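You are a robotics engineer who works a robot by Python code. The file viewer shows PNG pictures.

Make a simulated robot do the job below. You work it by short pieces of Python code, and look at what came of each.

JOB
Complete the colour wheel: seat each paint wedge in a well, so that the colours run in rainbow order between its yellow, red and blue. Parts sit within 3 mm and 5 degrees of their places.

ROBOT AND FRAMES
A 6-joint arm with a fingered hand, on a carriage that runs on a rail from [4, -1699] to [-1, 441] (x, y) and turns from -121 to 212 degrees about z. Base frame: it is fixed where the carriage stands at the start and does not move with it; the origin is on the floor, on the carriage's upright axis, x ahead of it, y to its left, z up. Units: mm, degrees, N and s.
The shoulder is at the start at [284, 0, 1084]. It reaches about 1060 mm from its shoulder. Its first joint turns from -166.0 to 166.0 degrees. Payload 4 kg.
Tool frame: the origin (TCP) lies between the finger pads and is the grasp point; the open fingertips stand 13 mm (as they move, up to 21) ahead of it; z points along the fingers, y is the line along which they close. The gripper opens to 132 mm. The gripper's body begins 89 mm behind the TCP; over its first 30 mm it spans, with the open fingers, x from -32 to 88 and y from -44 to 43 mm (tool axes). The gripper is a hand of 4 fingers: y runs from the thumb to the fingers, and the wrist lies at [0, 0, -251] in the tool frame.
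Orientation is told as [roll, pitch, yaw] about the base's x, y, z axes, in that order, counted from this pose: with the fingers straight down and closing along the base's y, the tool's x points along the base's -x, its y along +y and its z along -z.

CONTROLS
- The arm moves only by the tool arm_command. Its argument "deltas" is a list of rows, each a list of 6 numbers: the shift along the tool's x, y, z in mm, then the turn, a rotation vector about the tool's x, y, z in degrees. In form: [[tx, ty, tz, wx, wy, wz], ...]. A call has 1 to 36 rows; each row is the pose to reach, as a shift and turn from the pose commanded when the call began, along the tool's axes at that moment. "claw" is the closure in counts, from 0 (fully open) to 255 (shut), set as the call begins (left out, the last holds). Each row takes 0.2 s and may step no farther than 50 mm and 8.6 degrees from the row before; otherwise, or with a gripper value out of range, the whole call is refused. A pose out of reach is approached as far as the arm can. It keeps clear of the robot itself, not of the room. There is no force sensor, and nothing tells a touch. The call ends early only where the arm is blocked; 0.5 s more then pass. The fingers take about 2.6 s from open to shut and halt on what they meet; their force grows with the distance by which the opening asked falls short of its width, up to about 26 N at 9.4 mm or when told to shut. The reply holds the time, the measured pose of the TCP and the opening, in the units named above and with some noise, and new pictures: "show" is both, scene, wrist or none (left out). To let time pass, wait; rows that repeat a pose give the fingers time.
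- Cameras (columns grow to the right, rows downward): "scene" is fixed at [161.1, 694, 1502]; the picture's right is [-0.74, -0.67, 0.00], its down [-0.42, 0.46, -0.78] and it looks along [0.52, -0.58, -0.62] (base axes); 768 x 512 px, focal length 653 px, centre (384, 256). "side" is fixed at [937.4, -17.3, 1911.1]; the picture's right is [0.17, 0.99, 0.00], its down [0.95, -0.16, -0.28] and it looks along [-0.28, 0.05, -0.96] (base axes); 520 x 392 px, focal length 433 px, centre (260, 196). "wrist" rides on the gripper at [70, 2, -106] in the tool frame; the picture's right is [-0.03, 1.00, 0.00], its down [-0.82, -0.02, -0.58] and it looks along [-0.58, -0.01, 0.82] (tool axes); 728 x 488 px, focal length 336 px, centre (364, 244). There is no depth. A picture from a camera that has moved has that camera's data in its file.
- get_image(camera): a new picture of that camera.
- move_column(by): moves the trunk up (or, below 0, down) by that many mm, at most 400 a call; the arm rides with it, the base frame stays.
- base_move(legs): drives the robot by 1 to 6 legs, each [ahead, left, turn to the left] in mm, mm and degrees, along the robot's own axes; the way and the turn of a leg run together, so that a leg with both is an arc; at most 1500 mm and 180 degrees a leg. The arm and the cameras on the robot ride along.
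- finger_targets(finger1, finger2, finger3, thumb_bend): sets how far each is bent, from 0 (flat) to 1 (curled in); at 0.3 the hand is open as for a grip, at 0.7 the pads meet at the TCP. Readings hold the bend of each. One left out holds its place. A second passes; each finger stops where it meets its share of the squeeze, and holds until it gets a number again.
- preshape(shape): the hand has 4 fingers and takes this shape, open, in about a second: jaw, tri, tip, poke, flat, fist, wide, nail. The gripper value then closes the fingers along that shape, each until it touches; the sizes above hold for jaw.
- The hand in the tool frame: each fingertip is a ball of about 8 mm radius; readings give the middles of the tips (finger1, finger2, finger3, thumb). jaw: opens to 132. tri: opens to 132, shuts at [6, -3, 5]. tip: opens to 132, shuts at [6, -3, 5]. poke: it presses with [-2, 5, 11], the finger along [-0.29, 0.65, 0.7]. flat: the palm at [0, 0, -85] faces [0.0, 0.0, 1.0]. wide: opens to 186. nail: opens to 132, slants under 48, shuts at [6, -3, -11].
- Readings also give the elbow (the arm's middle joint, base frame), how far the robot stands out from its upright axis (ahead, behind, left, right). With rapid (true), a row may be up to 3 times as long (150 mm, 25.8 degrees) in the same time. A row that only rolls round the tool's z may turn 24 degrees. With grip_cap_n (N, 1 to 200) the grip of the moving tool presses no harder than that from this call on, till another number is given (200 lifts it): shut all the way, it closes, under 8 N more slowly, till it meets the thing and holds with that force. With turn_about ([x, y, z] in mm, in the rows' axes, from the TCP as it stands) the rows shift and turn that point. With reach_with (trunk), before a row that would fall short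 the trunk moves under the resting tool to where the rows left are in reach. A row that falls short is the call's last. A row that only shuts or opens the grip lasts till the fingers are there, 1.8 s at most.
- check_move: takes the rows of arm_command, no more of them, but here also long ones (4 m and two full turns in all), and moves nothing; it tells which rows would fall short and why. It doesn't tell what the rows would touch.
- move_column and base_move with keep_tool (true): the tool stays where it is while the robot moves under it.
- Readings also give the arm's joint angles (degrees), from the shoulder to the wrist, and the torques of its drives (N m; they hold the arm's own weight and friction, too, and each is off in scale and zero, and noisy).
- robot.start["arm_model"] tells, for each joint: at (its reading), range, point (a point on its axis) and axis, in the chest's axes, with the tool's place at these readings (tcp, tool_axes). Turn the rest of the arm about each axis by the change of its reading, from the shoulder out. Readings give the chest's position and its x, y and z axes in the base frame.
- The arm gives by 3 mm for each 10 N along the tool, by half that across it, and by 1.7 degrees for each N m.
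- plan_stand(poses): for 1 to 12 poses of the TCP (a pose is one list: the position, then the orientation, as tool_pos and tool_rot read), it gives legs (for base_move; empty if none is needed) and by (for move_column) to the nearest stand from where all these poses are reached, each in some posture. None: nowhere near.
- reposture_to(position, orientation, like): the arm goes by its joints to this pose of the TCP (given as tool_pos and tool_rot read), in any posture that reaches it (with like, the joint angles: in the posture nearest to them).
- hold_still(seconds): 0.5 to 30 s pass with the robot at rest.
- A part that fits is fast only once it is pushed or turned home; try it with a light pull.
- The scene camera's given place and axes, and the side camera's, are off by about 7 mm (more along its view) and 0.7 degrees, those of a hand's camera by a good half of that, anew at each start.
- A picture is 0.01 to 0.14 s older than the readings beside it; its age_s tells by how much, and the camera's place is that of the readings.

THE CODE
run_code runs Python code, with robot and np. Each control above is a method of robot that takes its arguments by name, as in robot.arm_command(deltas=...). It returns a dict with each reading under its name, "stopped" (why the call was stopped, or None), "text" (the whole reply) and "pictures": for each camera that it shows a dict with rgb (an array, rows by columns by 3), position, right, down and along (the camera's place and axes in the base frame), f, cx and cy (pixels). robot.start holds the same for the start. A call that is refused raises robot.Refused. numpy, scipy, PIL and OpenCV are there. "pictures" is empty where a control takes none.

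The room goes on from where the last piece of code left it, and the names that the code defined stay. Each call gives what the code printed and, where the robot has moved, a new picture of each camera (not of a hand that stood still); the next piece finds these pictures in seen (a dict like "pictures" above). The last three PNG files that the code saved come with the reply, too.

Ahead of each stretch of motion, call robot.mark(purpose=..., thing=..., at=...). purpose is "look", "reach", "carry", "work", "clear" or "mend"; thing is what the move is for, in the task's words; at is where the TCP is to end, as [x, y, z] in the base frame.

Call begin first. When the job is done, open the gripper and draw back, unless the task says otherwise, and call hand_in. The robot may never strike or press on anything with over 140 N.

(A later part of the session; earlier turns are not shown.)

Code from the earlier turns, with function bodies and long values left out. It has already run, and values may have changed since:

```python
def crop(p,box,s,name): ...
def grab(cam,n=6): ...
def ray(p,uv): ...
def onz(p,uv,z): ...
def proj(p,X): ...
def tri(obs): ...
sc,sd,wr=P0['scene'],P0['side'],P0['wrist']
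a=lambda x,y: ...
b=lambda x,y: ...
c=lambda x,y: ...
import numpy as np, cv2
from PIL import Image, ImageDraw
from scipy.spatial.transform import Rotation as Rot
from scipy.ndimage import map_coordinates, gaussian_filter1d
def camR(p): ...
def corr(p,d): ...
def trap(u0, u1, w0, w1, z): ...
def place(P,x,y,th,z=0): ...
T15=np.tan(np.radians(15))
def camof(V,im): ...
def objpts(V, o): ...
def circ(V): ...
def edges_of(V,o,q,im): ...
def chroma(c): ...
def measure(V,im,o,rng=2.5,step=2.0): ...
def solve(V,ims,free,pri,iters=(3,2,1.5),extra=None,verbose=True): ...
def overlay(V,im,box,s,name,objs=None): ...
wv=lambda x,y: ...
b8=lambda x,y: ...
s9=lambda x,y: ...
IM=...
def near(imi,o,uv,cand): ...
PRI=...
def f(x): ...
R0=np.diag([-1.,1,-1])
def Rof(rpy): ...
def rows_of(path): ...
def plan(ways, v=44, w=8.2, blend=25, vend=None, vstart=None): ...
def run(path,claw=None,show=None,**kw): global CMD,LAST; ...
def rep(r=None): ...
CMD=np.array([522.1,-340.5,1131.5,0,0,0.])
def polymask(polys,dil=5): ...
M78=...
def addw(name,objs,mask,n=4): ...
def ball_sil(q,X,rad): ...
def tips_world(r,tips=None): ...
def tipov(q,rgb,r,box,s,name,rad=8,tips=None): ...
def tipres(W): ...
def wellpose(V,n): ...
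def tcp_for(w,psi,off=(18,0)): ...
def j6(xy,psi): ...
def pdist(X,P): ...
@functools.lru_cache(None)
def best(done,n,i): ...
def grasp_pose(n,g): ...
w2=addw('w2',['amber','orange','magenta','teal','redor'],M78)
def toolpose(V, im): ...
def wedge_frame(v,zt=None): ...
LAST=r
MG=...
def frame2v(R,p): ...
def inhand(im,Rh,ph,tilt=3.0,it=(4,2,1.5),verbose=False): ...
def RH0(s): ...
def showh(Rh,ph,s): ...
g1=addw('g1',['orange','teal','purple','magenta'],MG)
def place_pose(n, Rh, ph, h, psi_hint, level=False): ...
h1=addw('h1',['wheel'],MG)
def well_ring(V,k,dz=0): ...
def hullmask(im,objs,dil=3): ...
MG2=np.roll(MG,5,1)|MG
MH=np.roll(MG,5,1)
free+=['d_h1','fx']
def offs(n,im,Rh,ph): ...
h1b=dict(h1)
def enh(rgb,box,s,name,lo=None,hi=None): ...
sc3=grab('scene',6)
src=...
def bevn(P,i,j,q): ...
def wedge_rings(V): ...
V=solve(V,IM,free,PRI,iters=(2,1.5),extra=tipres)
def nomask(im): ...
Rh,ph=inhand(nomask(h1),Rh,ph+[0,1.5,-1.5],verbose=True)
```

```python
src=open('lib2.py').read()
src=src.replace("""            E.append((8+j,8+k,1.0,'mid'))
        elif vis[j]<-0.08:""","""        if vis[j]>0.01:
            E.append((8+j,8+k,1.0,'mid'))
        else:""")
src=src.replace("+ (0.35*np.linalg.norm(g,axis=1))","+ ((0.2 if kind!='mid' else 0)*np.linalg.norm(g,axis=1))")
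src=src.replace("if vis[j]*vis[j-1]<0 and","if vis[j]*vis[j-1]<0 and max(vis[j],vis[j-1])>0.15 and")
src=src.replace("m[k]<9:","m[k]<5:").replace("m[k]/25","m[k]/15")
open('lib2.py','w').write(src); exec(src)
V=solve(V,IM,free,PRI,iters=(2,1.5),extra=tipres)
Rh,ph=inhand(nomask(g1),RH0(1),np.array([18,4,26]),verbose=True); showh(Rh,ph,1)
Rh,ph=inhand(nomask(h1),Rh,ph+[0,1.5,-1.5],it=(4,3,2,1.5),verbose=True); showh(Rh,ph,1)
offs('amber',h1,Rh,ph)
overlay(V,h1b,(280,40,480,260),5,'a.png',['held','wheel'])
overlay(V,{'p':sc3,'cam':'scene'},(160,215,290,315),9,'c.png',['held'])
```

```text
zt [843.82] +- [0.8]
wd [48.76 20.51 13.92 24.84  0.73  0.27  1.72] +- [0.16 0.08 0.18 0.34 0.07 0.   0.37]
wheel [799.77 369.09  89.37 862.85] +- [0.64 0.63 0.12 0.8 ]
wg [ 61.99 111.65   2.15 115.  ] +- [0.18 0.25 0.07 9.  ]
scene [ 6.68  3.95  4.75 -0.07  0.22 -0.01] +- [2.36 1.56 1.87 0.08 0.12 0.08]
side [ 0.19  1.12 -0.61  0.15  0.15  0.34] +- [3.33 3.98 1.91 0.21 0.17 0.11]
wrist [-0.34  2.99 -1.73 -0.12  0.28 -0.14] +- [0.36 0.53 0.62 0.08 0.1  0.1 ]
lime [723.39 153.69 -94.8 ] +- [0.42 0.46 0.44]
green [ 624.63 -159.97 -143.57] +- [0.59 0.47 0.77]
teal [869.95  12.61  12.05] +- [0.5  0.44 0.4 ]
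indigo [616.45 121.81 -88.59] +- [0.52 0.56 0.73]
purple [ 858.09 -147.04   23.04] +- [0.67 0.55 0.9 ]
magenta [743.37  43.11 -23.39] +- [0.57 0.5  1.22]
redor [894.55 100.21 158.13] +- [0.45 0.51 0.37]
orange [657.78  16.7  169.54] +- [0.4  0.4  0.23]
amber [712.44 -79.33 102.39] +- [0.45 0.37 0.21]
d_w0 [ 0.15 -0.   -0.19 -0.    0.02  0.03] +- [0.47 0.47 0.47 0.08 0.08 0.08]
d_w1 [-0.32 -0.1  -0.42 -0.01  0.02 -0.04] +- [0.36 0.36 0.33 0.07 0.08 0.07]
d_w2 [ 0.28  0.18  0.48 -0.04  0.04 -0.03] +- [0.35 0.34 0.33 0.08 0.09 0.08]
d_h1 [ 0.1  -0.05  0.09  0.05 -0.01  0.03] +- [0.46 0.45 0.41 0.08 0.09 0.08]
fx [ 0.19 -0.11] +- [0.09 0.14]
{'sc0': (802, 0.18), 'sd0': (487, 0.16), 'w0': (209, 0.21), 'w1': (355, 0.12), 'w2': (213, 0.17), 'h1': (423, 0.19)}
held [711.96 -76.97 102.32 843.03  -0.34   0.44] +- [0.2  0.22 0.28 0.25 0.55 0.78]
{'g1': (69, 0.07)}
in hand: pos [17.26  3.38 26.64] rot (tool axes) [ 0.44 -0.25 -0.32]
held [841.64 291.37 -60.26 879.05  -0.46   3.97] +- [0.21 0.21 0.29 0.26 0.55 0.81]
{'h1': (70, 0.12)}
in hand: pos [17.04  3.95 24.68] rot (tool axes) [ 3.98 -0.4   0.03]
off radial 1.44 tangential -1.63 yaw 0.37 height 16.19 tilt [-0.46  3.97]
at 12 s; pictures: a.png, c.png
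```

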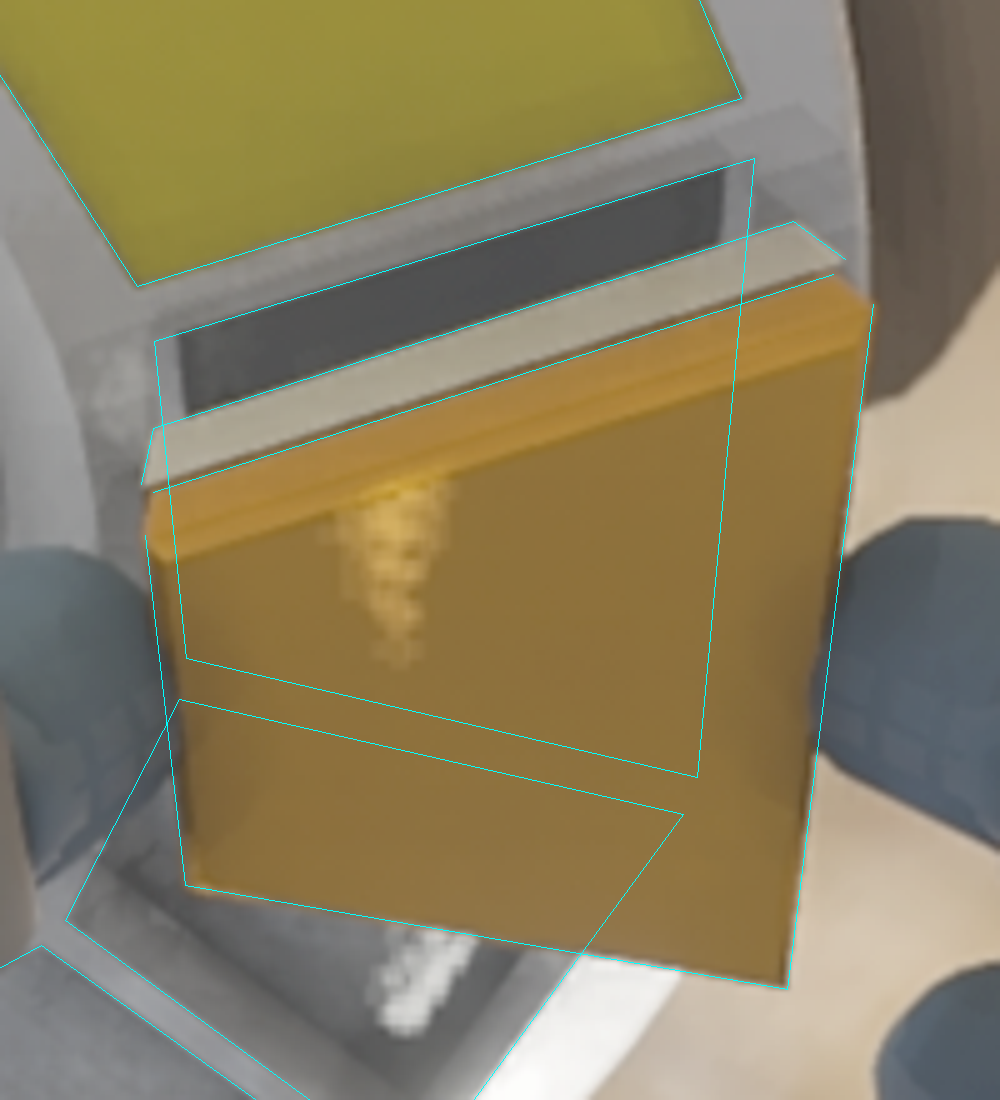

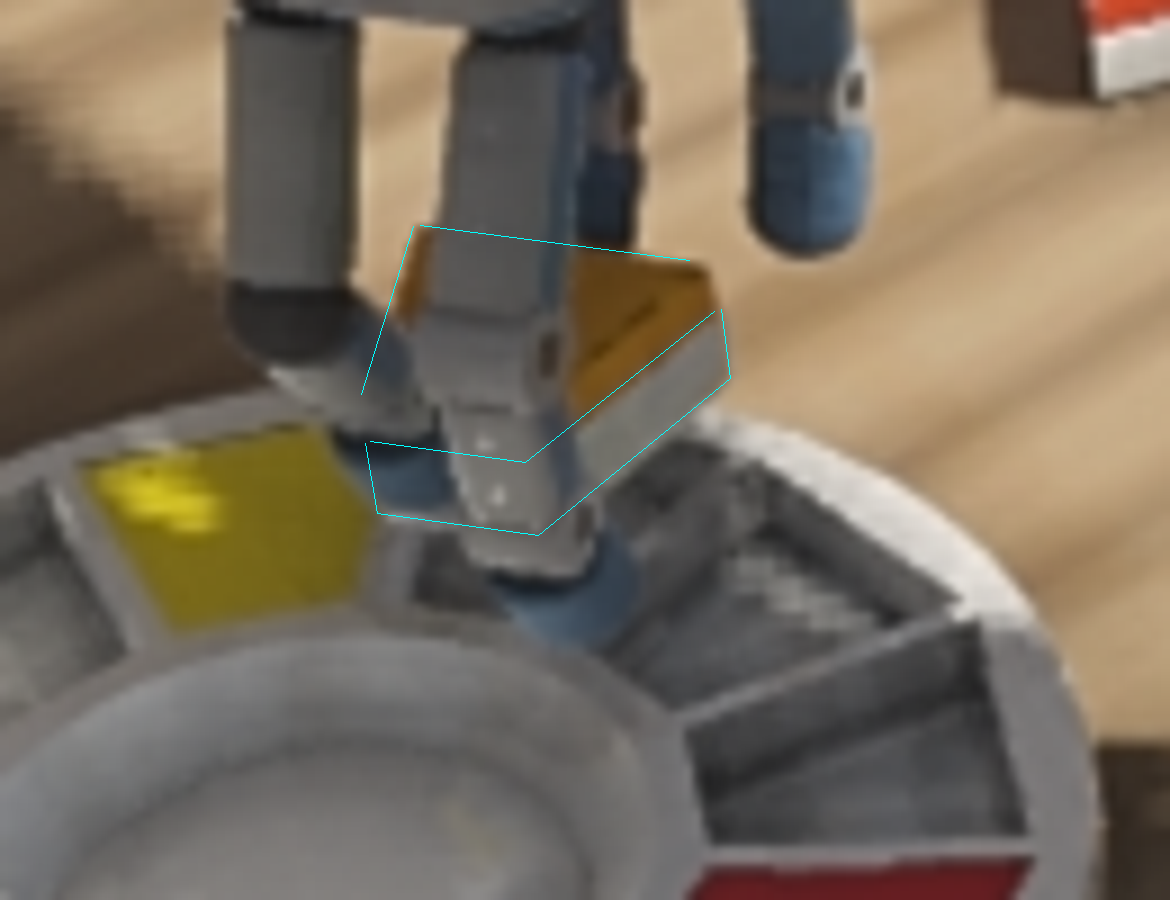

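```python
def pose_of(Rt,pt,hint):
    e=Rot.from_matrix(Rt@R0.T).as_euler('xyz',degrees=True); e[2]=hint+((e[2]-hint+180)%360-180); return np.r_[pt,e]
def target(n,im,Rh,ph,h,gain=1.0):
    Rt,pt=toolpose(V,im); cur=pose_of(Rt,pt,im['cmd'][5]); off=cur-im['cmd']
    wp=wellpose(V,n); v=frame2v(Rt@Rh,pt+Rt@ph)
    Rw,pw=wedge_frame(np.array([wp[0],wp[1],wp[2],V['wheel'][3]+h,v[4]*(1-gain),v[5]*(1-gain)]))
    R2=Rw@Rh.T
    return pose_of(R2,pw-R2@ph,im['cmd'][5])-off,off
def tipheights(Rh,ph,r=None): return ((np.array((r or LAST)['fingertips'])-ph)@Rh).round(1)
print(tipheights(Rh,ph))
T,off=target('amber',h1,Rh,ph,3.0,0.9); print(T,off)
r=run(plan([T],v=10,w=3,vstart=1,vend=0.6)); rep()
def look(name,n,Rh,ph,others=(),nimg=6,tilt=2.0,pic=True):
    im=addw(name,['wheel']+list(others),None,nimg); im.pop('mask')
    Rh,ph=inhand(im,Rh,ph,tilt=tilt,it=(4,3,2,1.5))
    im['mask']=MG2|hullmask(im,['held']+SEATED)
    solve(V,[im],['d_'+name],PRI,iters=(4,2,1.5),verbose=False)
    print('d',V['d_'+name].round(2)); showh(Rh,ph,1 if Rh[0,1]>0 else -1); offs(n,im,Rh,ph)
    if pic:
        ib=dict(im); ib['p']=dict(im['p']); ib['p']['rgb']=(255*(im['p']['rgb']/255.)**0.7).astype(np.uint8)
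        overlay(V,ib,(240,30,500,290),4,'a.png',['held','wheel'])
    return im,Rh,ph
SEATED=[]
h2,Rh,ph=look('h2','amber',Rh,ph,['lime','indigo','redor'])
enh(h2['p']['rgb'],(285,55,465,150),7,'b.png',25,130)
```

```text
[[ 31.6   0.8  20.3]
 [ 41.3 -35.3  22.2]
 [-52.1 -34.6  16.1]
 [-28.7   1.2  17.3]]
[ 825.3880761   290.66430095  889.85343884    3.57149061    0.41011433 -150.94358939] [-0.69971477 -0.90310575  0.27635536  0.0116476  -0.05428591  0.3545335 ]
t 12.6 cmd [ 825.4  290.7  889.9    3.6    0.4 -150.9] err [-0.4 -0.2  1.  -0.3  0.3  0.1] open 43.5 bend [0.53, 0.47, 0.47, 0.6] 
 tips [[18.0, 36.9, 6.6], [-18.1, 46.7, 5.2], [-17.4, -46.9, 4.8], [18.4, -23.5, 5.4]] 
 q [-29.6, 41.8, 0.0, 92.1, -4.8, 45.6, 93.7] tq [0.24, -26.92, -0.22, -6.84, 0.02, -0.14, -0.13]
d [ 0.25 -0.78 -0.08  0.02  0.04  0.02]
in hand: pos [15.66  3.93 25.01] rot (tool axes) [ 4.85 -0.87  0.24]
off radial -0.15 tangential 0.12 yaw -0.42 height 3.13 tilt [-0.15  1.51]
at 13 s; pictures: scene, wrist, side, a.png, b.png
```

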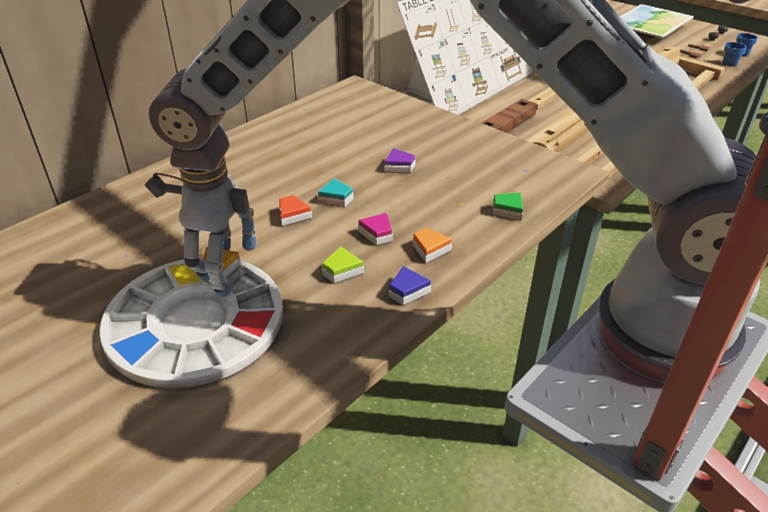

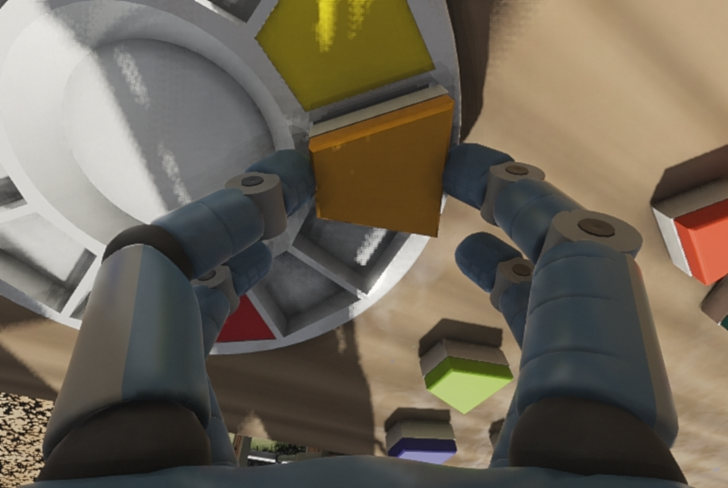

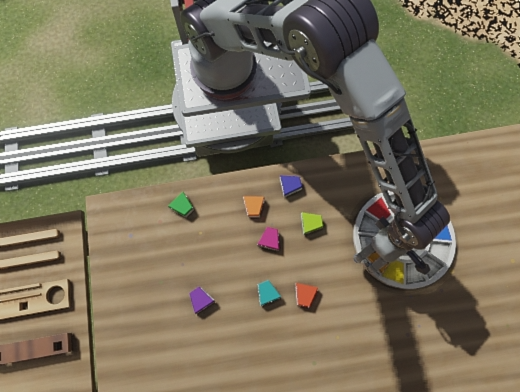

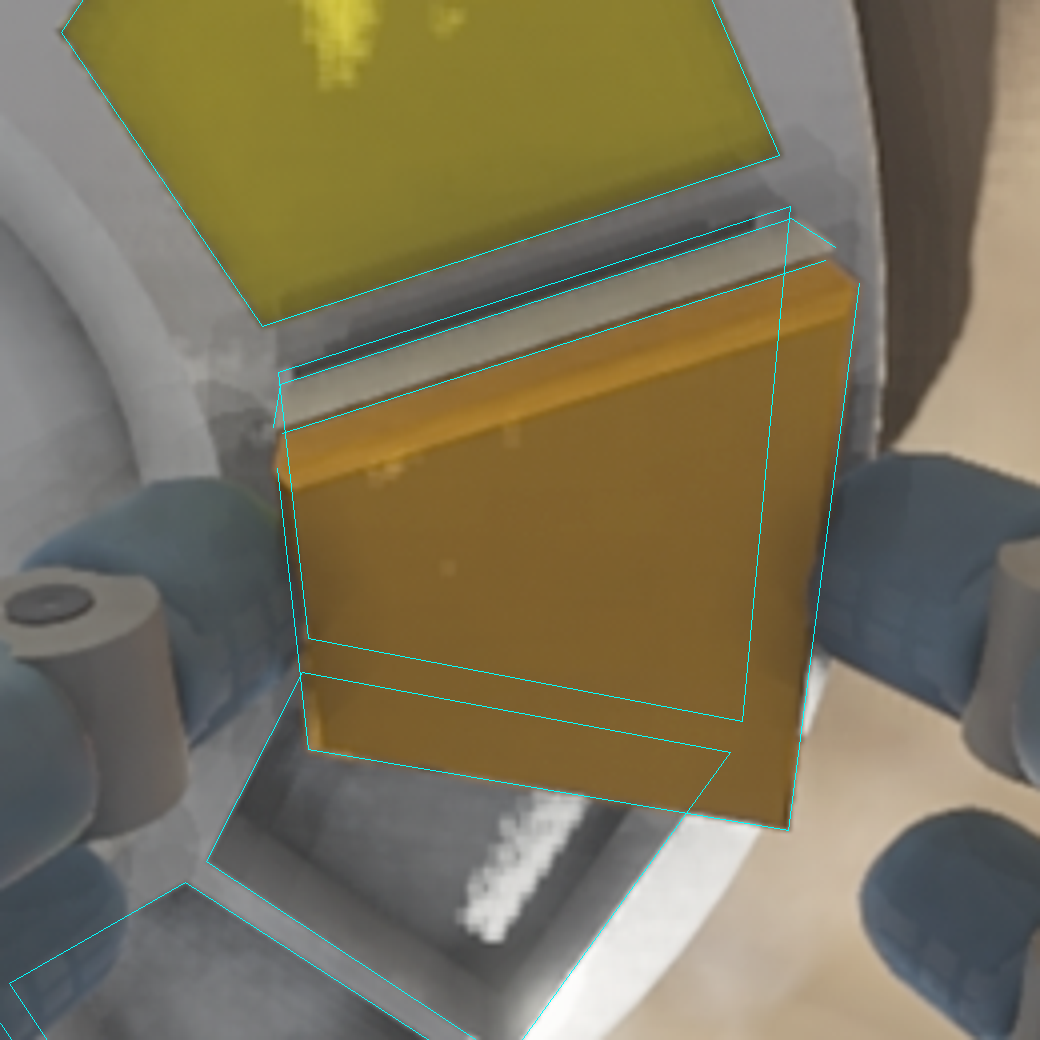

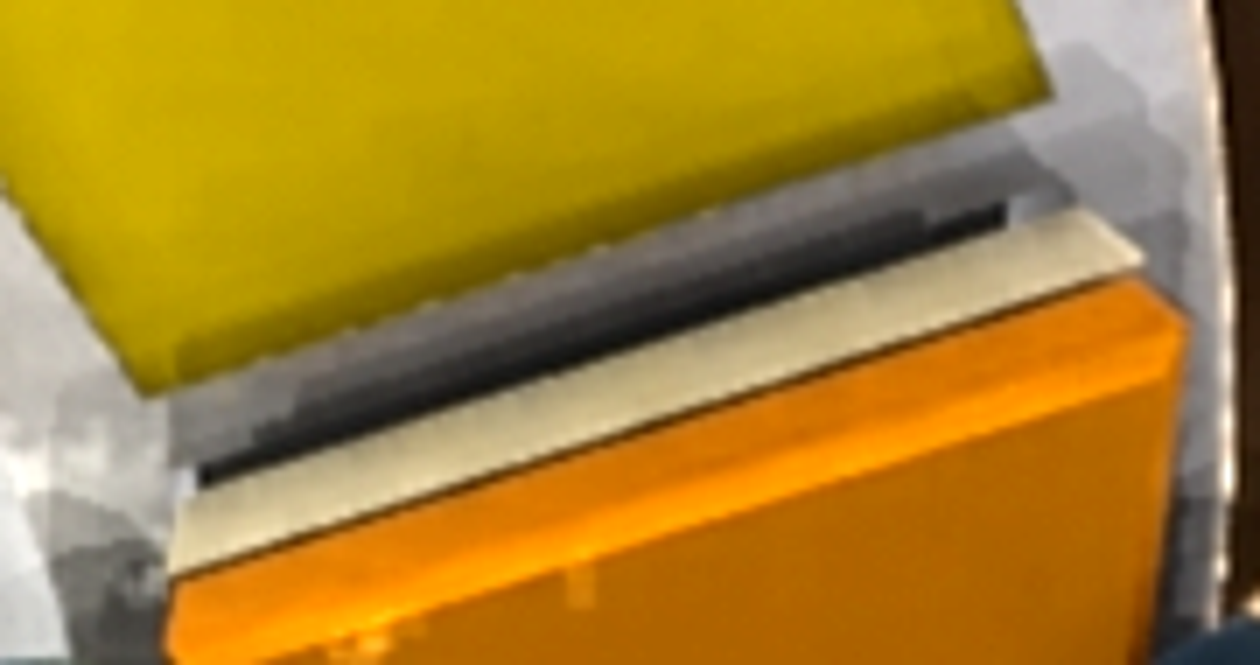

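```python
for im in [IM[3],w2,g1,h1,h2]:
    r_=im['r']; Rt=Rof(r_['tool_rot']); print(im['name'],(Rt.T@(im['p']['position']-r_['tool_pos'])).round(2),(Rt.T@im['p']['along']).round(4),(Rt.T@im['p']['right']).round(4))
T1,off=target('amber',h2,Rh,ph,1.8,0.5); print(T1-CMD)
path=[T1]+[T1-[0,0,d,0,0,0] for d in (3,6,9)]
r=run(path); rep()
h3,Rh3,ph3=look('h3','amber',Rh,ph,['lime','indigo','redor'])
sc3=grab('scene',4); enh(sc3['rgb'],(160,215,290,315),9,'c.png')
```

```text
w1 [  69.96    1.6  -104.5 ] [-0.5785 -0.0113  0.8156] [-0.0231  0.9997 -0.0023]
w2 [  70.61    2.49 -106.23] [-0.5778 -0.0124  0.8161] [-0.024   0.9997 -0.0019]
g1 [  70.21    1.67 -104.22] [-0.577  -0.0136  0.8167] [-0.0244  0.9997 -0.0009]
h1 [  69.99    1.01 -106.02] [-0.578  -0.0145  0.8159] [-0.026   0.9997 -0.0007]
h2 [  68.95    1.04 -105.58] [-0.5793 -0.0127  0.815 ] [-0.025   0.9997 -0.0021]
[-0.19086129 -0.04615077 -1.41955753  0.75504907  0.0712638   0.42567939]
t 13.8 cmd [ 825.2  290.6  879.4    4.3    0.5 -150.5] err [-0.2  0.2  0.5 -0.2 -0.1  0.2] open 43.5 bend [0.53, 0.47, 0.47, 0.6] 
 tips [[18.0, 36.9, 6.6], [-18.1, 46.7, 5.2], [-17.4, -46.9, 4.8], [18.4, -23.5, 5.4]] 
 q [-29.9, 42.9, 0.0, 91.9, -6.0, 45.0, 94.5] tq [0.12, -27.37, -0.47, -6.89, -0.14, -0.06, -0.09]
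d [ 0.63 -0.04 -0.13 -0.07  0.01  0.07]
in hand: pos [16.12  3.75 25.29] rot (tool axes) [ 4.98 -2.4   0.29]
off radial -0.08 tangential -0.16 yaw -0.09 height -7.59 tilt [-2.06  0.82]
at 14 s; pictures: scene, wrist, side, a.png, c.png
```

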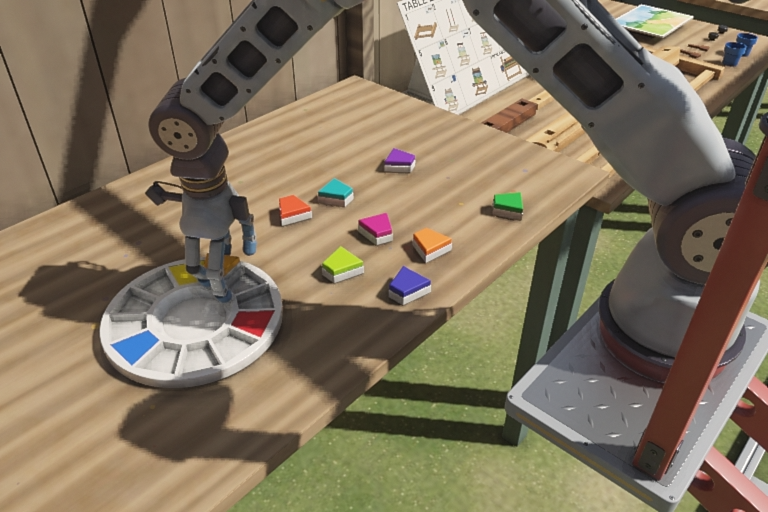

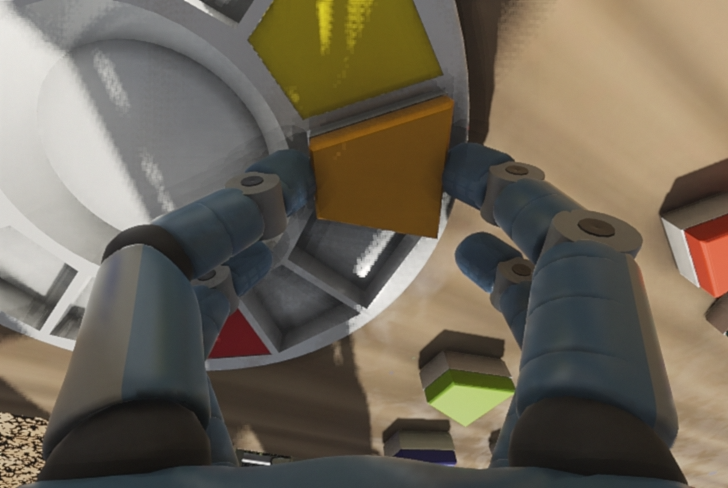

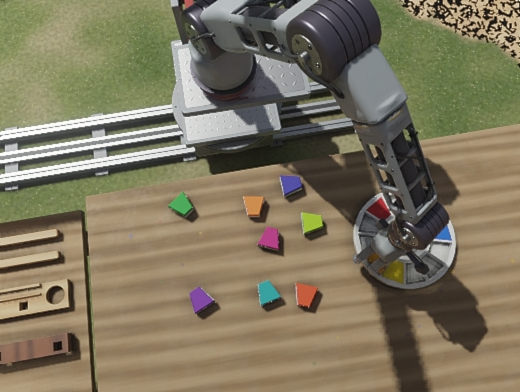

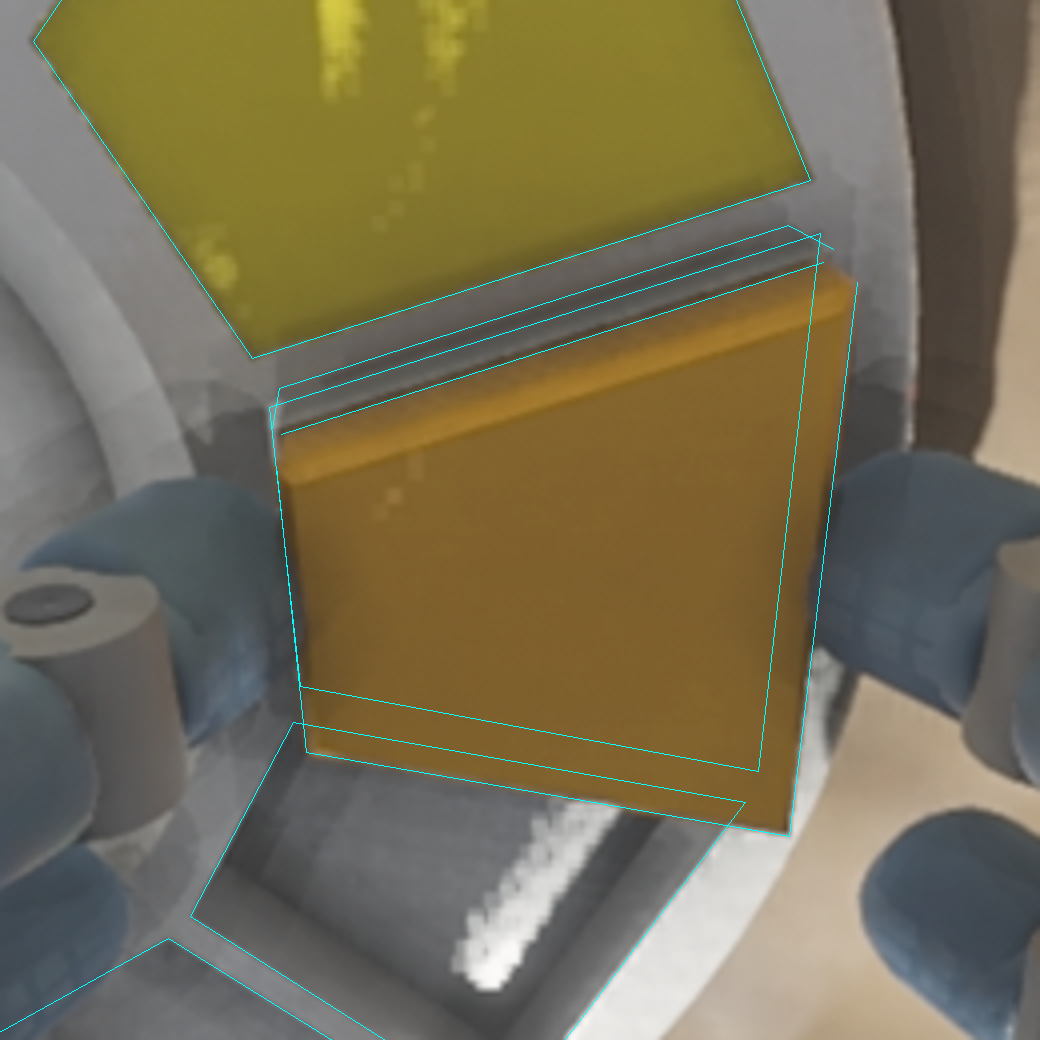

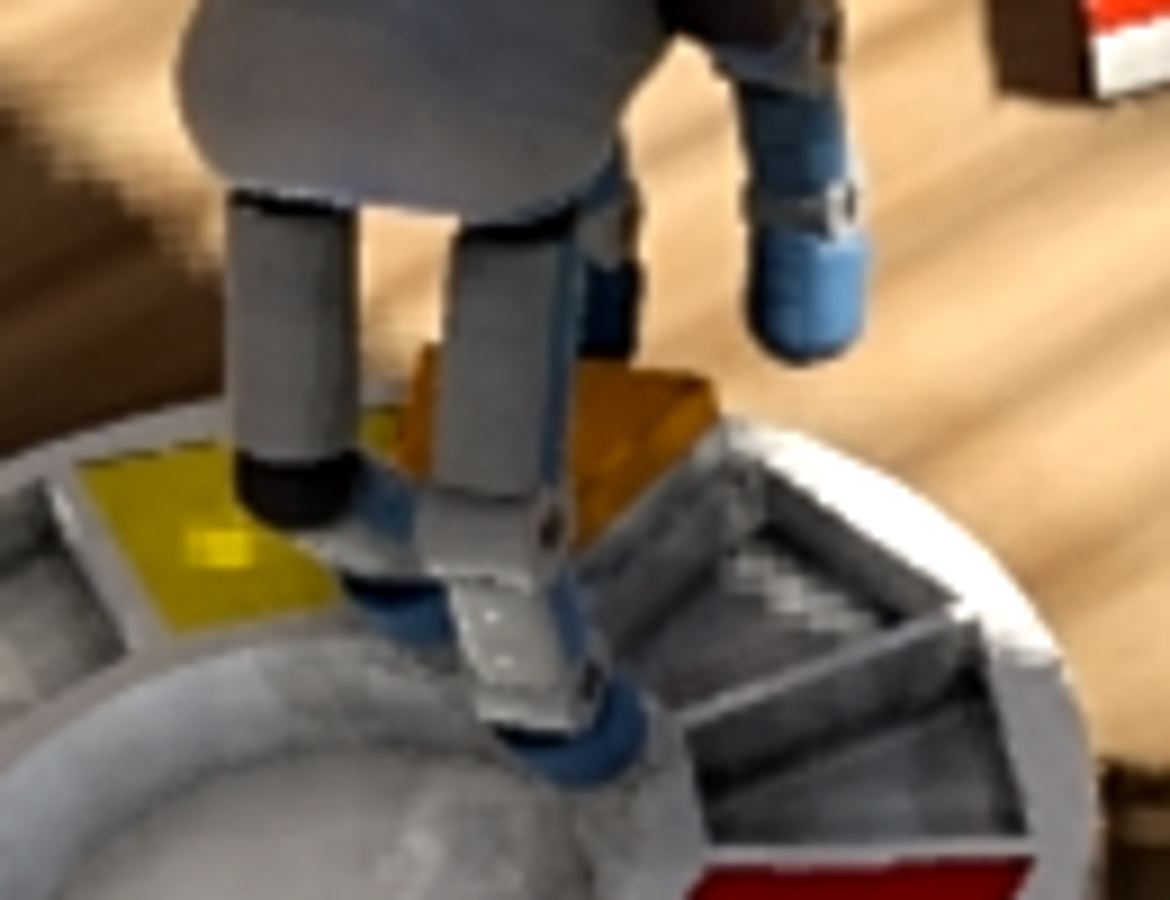

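```python
ims_=[IM[3],w2,g1,h1,h2,h3]
PM=np.mean([Rof(i['r']['tool_rot']).T@(i['p']['position']-i['r']['tool_pos']) for i in ims_],0)
RM=Rot.from_matrix(np.array([Rof(i['r']['tool_rot']).T@camR(i['p']) for i in ims_])).mean().as_matrix(); print(PM)
def toolpose(V,im):
    Rc=RM@Rot.from_rotvec(np.radians(V['wrist'][3:])).as_matrix(); pc=PM+RM@V['wrist'][:3]
    q=camof(V,im); Rt=camR(q)@Rc.T
    return Rt,q['position']-Rt@pc
robot.mark(purpose='clear',thing='yellow-orange paint wedge',at=(CMD[:3]+[0,0,50]).round().tolist())
r=run([CMD.copy()],claw=105); rep()
def seatcheck(name,n,others=(),h0=-13):
    im=addw(name,['wheel']+list(others),None,6); wp=wellpose(V,n)
    V[n]=np.array([wp[0],wp[1],wp[2],V['wheel'][3]+h0,0,0.])
    im['mask']=M78|hullmask(im,list(set([n]+SEATED)),4)
    solve(V,[im],['d_'+name],PRI,iters=(4,2,1.5),verbose=False)
    i2=dict(im); i2['objs']=[n]; i2['mask']=M78; i2['nobottom']={n:1}
    solve(V,[i2],[n],{n:(V[n].copy(),np.array([1,1,2,5,3,3.]))},iters=(8,4,2,1.5),verbose=False)
    v=V[n]; print(n,'seat: dxy',(v[:2]-wp[:2]).round(2),'yaw %.2f h %.2f'%(v[2]-wp[2],v[3]-V['wheel'][3]),'tilt',v[4:].round(2))
    ib=dict(i2); ib['p']=dict(im['p']); ib['p']['rgb']=(255*(im['p']['rgb']/255.)**0.7).astype(np.uint8)
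    overlay(V,ib,(240,30,500,290),4,'a.png',[n,'wheel'])
    return im
V['amber0']=V['amber'].copy()
for im in IM: im['objs']=[o if o!='amber' else 'amber0' for o in im['objs']]
free=[o if o!='amber' else 'amber0' for o in free]
s1=seatcheck('s1','amber',['lime','indigo','redor'])
sc3=grab('scene',4); enh(sc3['rgb'],(160,215,290,315),9,'c.png')
```

```text
[  69.93352281    1.4533505  -105.24585026]
t 14.5 cmd [ 825.2  290.6  879.4    4.3    0.5 -150.5] err [-0.3 -0.   0.6 -0.2 -0.1  0.2] open 53.6 bend [0.52, 0.46, 0.46, 0.59] 
 tips [[18.0, 37.6, 6.7], [-18.1, 47.7, 4.8], [-17.3, -47.0, 4.9], [17.5, -24.9, 5.2]] 
 q [-29.9, 42.9, 0.0, 92.0, -6.0, 45.0, 94.5] tq [0.19, -26.9, 0.15, -7.28, 0.01, -0.05, -0.07]
amber seat: dxy [0.13 0.23] yaw -0.27 h -11.25 tilt [-0.68  1.41]
at 15 s; pictures: scene, wrist, side, a.png, c.png
```

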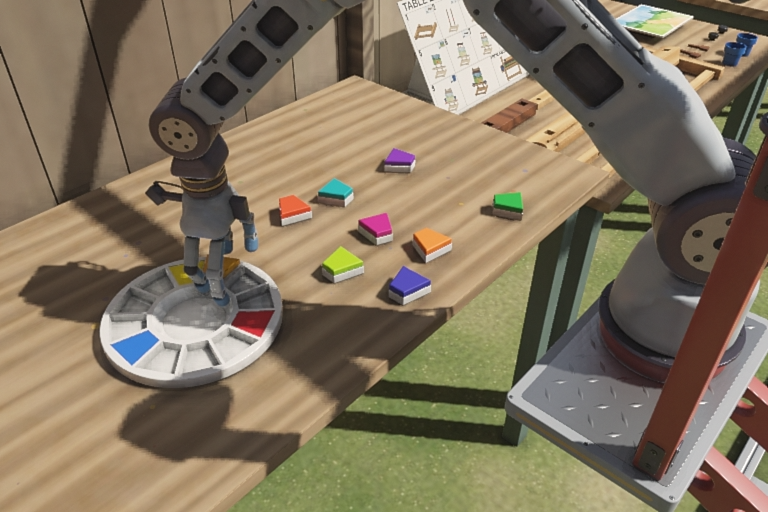

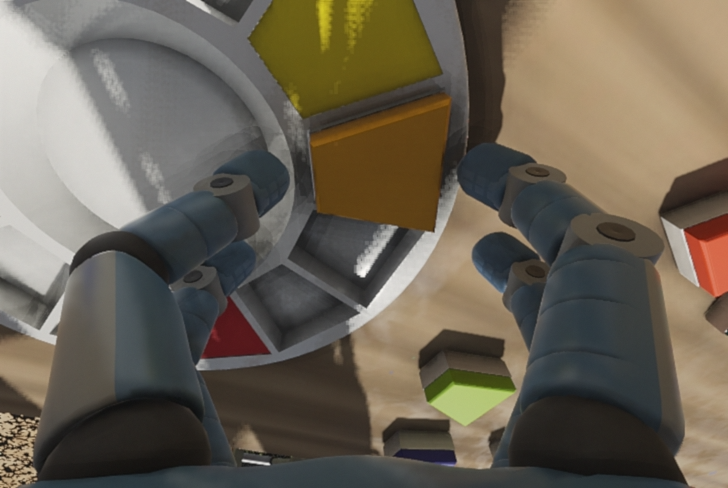

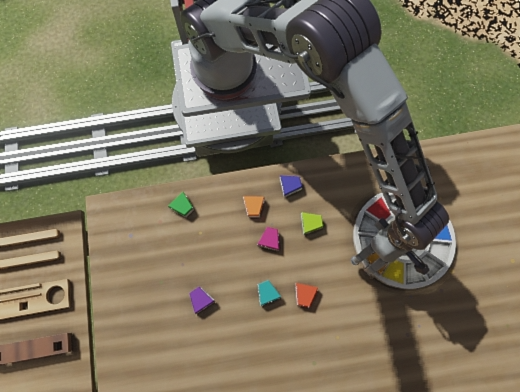

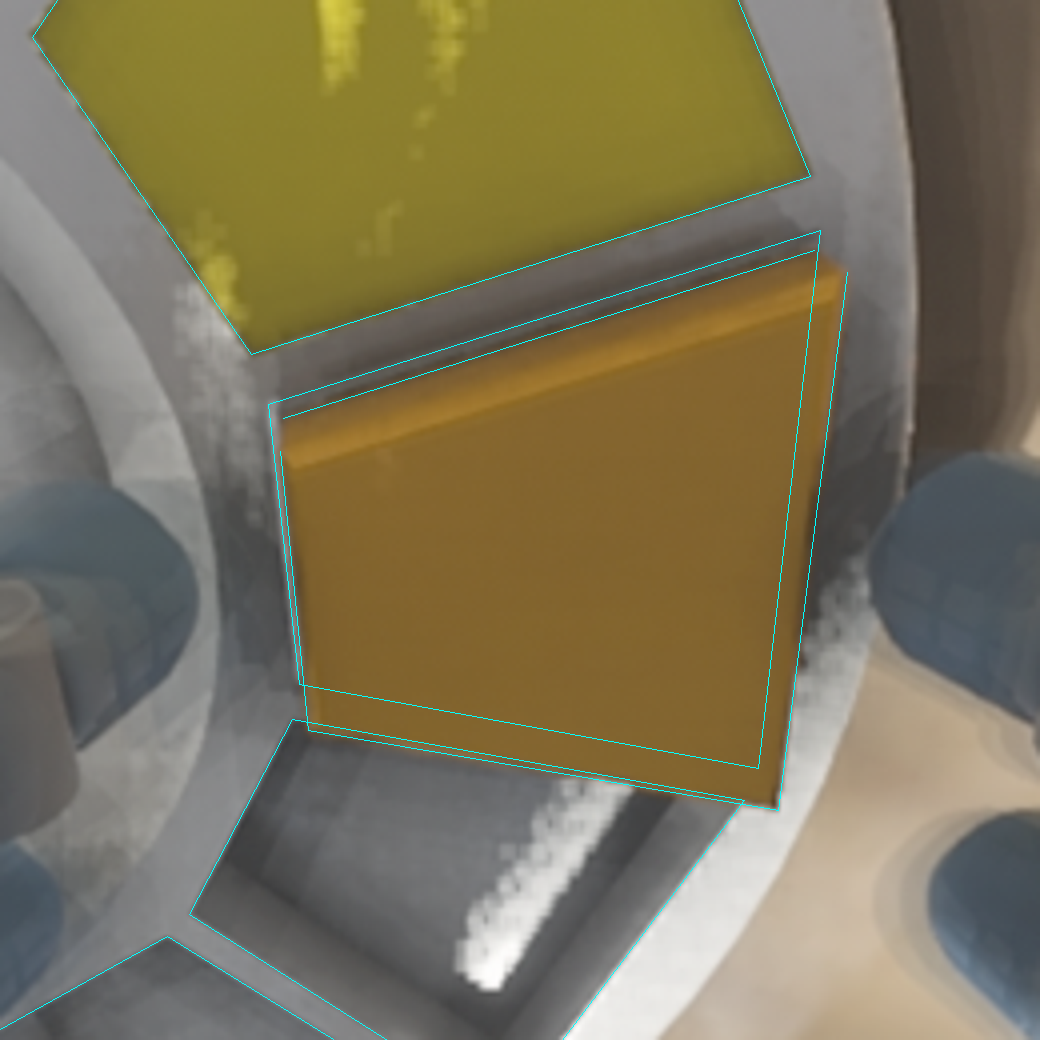

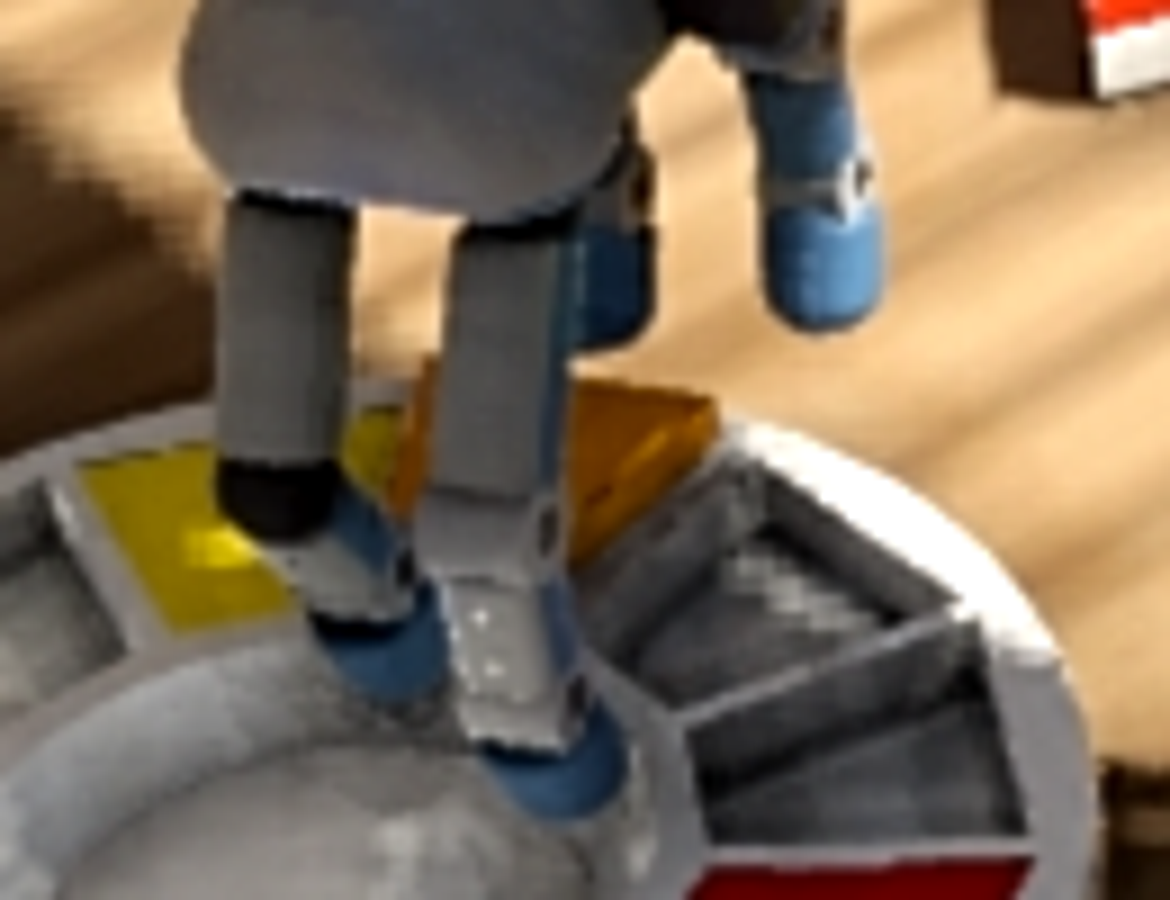

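```python
q=camof(V,h1); I=h1['p']['rgb'].astype(float).mean(2)
# floor edges of the empty target well seen in h1: inner and outer wall
def edge_at(u0,u1):
    t=np.linspace(0,1,81); P=np.outer(1-t,u0)+np.outer(t,u1); pr=map_coordinates(I,[P[:,1]-.5,P[:,0]-.5],order=1); g=np.abs(gaussian_filter1d(pr,4,order=1)); return P[g.argmax()]
for u0,u1,e in [((312,112),(320,112),(2,3)),((312.5,117),(320.5,117),(2,3)),((421,79),(429,79),(0,1)),((420.5,84),(428.5,84),(0,1))]:
    u=edge_at(np.array(u0),np.array(u1)); o,d=ray(q,u); W_=well_ring(V,7); A,B=W_[e[0]],W_[e[1]]; n=np.cross(B-A,[0,0,1]); X=o+d*((A-o)@n)/(d@n); print(u.round(2),X[2]-V['wheel'][3])
Ii=crop(h1b['p'],(0,90,140,290),5,'a.png'); D=ImageDraw.Draw(Ii)
for k in (1,2):
    U=(proj(q,well_ring(V,k,-12))-[0,90])*5; D.polygon([tuple(u) for u in U],outline=(255,0,0))
Ii.save('a.png')
q=camof(V,IM[0]); Ii=crop(sc,(100,300,270,385),7,'b.png'); D=ImageDraw.Draw(Ii)
for k in [1,2,3,10,11]:
    U=(proj(q,well_ring(V,k,-12))-[100,300])*7; D.polygon([tuple(u) for u in U],outline=(255,0,0))
Ii.save('b.png')
Image.fromarray(grab('wrist',1)['rgb']).save('c.png')
print(robot.check_move(deltas=[[0,0,-10,0,0,0]])['text'])
```

```text
[315.9 112. ] -14.128960968119259
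[316.1 117. ] -13.218568102657287
[425.  79.] -12.713993314820868
[424.8  84. ] -12.13811944463339
every row is in reach
fingertips at the last pose, as now bent (base frame): [[862.0, 261.0, 887.0], [836.0, 234.0, 889.0], [782.0, 330.0, 880.0], [823.0, 332.0, 882.0]]
at 15 s; pictures: scene, wrist, side, a.png, b.png, c.png
```

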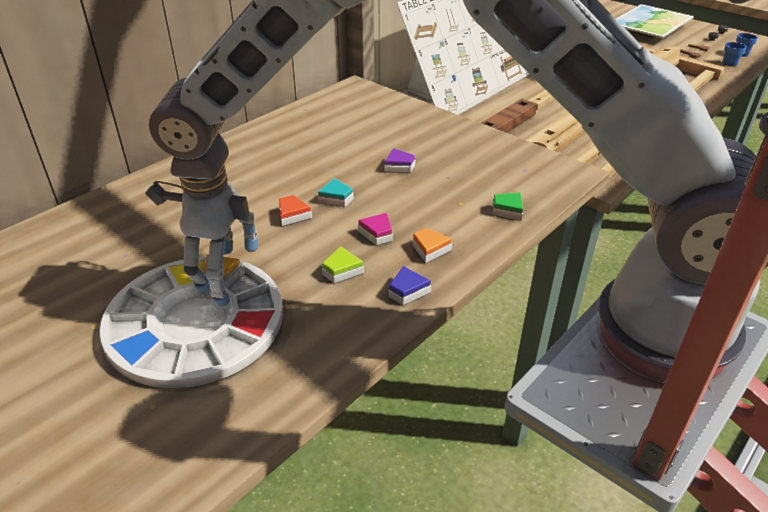

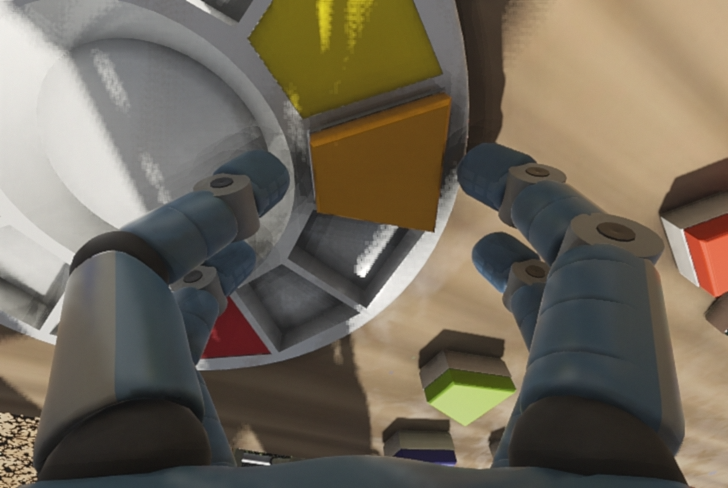

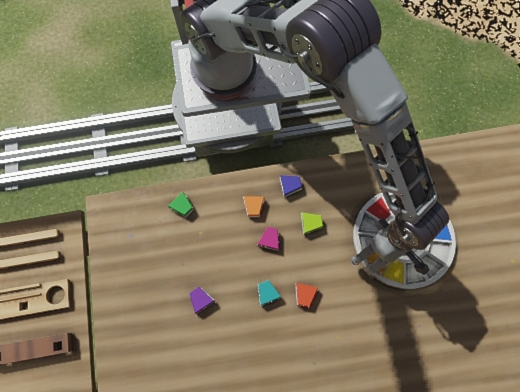

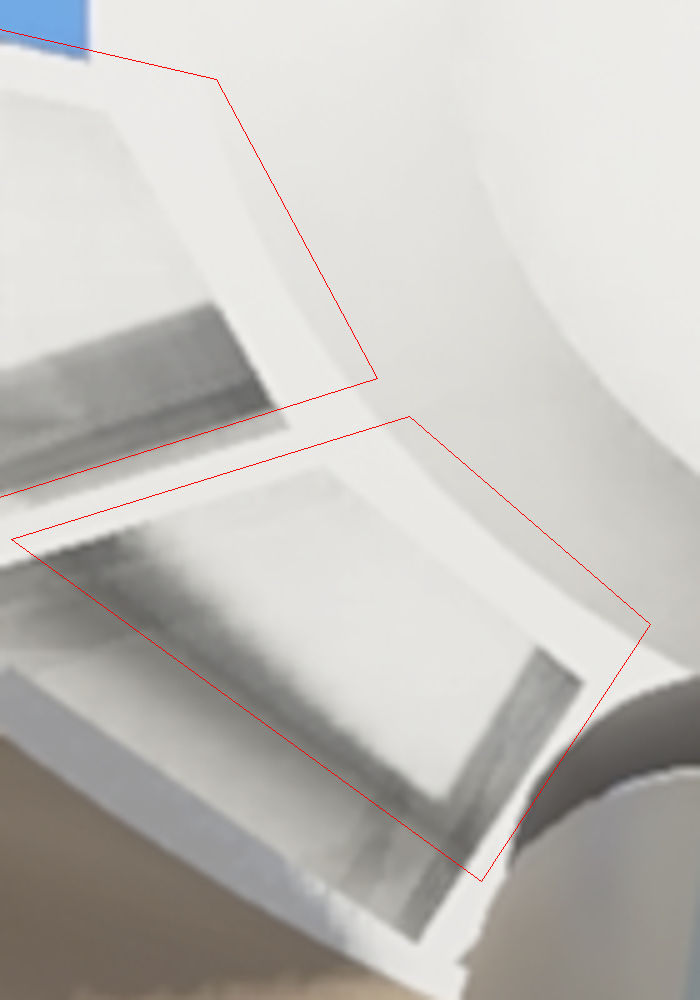

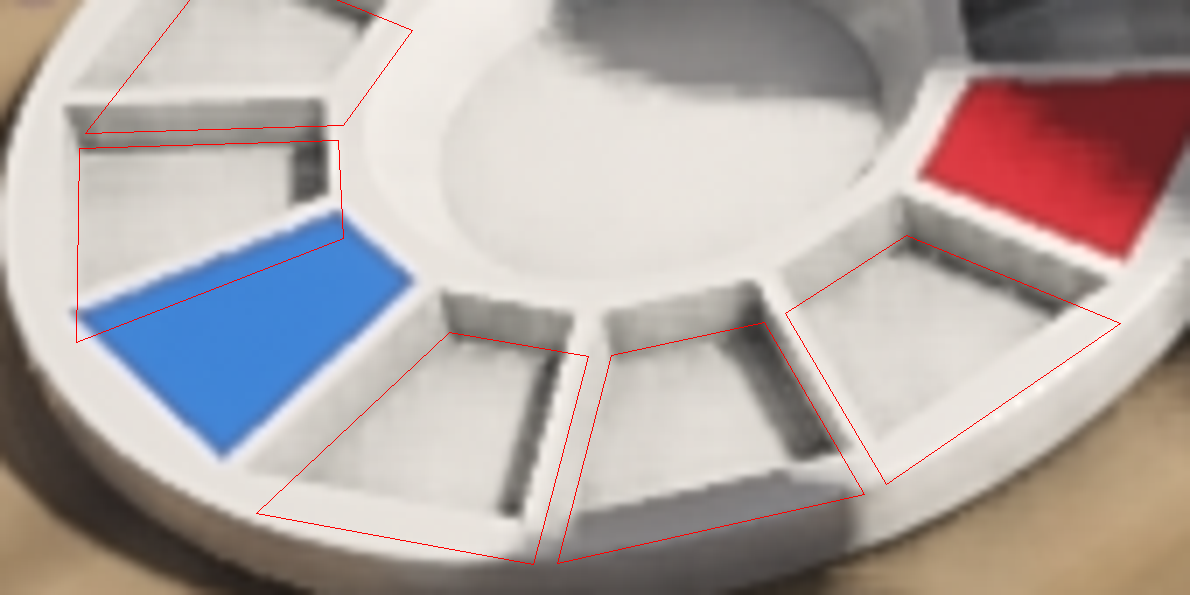

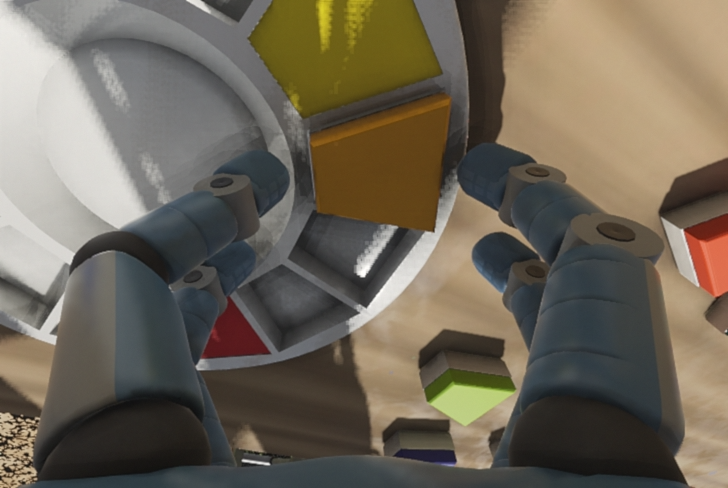

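```python
SEATED=['amber']
OFF=np.array([-0.2,-0.5,0.3,0,0,0.1]); HG=19.0
G=grasp_pose('redor',-112); print(G)
robot.mark(purpose='reach',thing='red-orange paint wedge',at=G[:3].round().tolist())
up=CMD+[0,0,42,0,0,0]; up[3:5]*=0.7
path=plan([up,G+[0,0,62,0,0,0],G+[0,0,34,0,0,0]],blend=22)
print(path.round(0))
r=run(path,claw=88); rep()
```

```text
[ 888.05043805   84.00945025  867.51575987    0.            0.         -111.96835037]
[[ 825.  291.  895.    4.    0. -151.]
 [ 828.  280.  920.    3.    0. -149.]
 [ 839.  244.  923.    2.    0. -142.]
 [ 850.  208.  925.    2.    0. -135.]
 [ 861.  171.  926.    1.    0. -128.]
 [ 872.  135.  928.    1.    0. -122.]
 [ 883.   99.  929.    0.    0. -115.]
 [ 888.   84.  914.    0.    0. -112.]
 [ 888.   84.  902.    0.    0. -112.]]
t 17.1 cmd [ 888.1   84.   901.5    0.     0.  -112. ] err [-0.3 -1.3  0.4  0.1  0.1 -0.1] open 86.8 bend [0.44, 0.44, 0.44, 0.44] 
 tips [[17.7, 51.1, 4.2], [-17.5, 50.7, 5.0], [-18.6, -52.2, 6.0], [17.6, -51.1, 5.8]] 
 q [-7.8, 40.7, 0.0, 92.4, 0.0, 46.8, 29.9] tq [0.2, -26.73, 0.15, -7.09, -0.06, -0.1, 0.01]
at 17 s; pictures: scene, wrist, side
```

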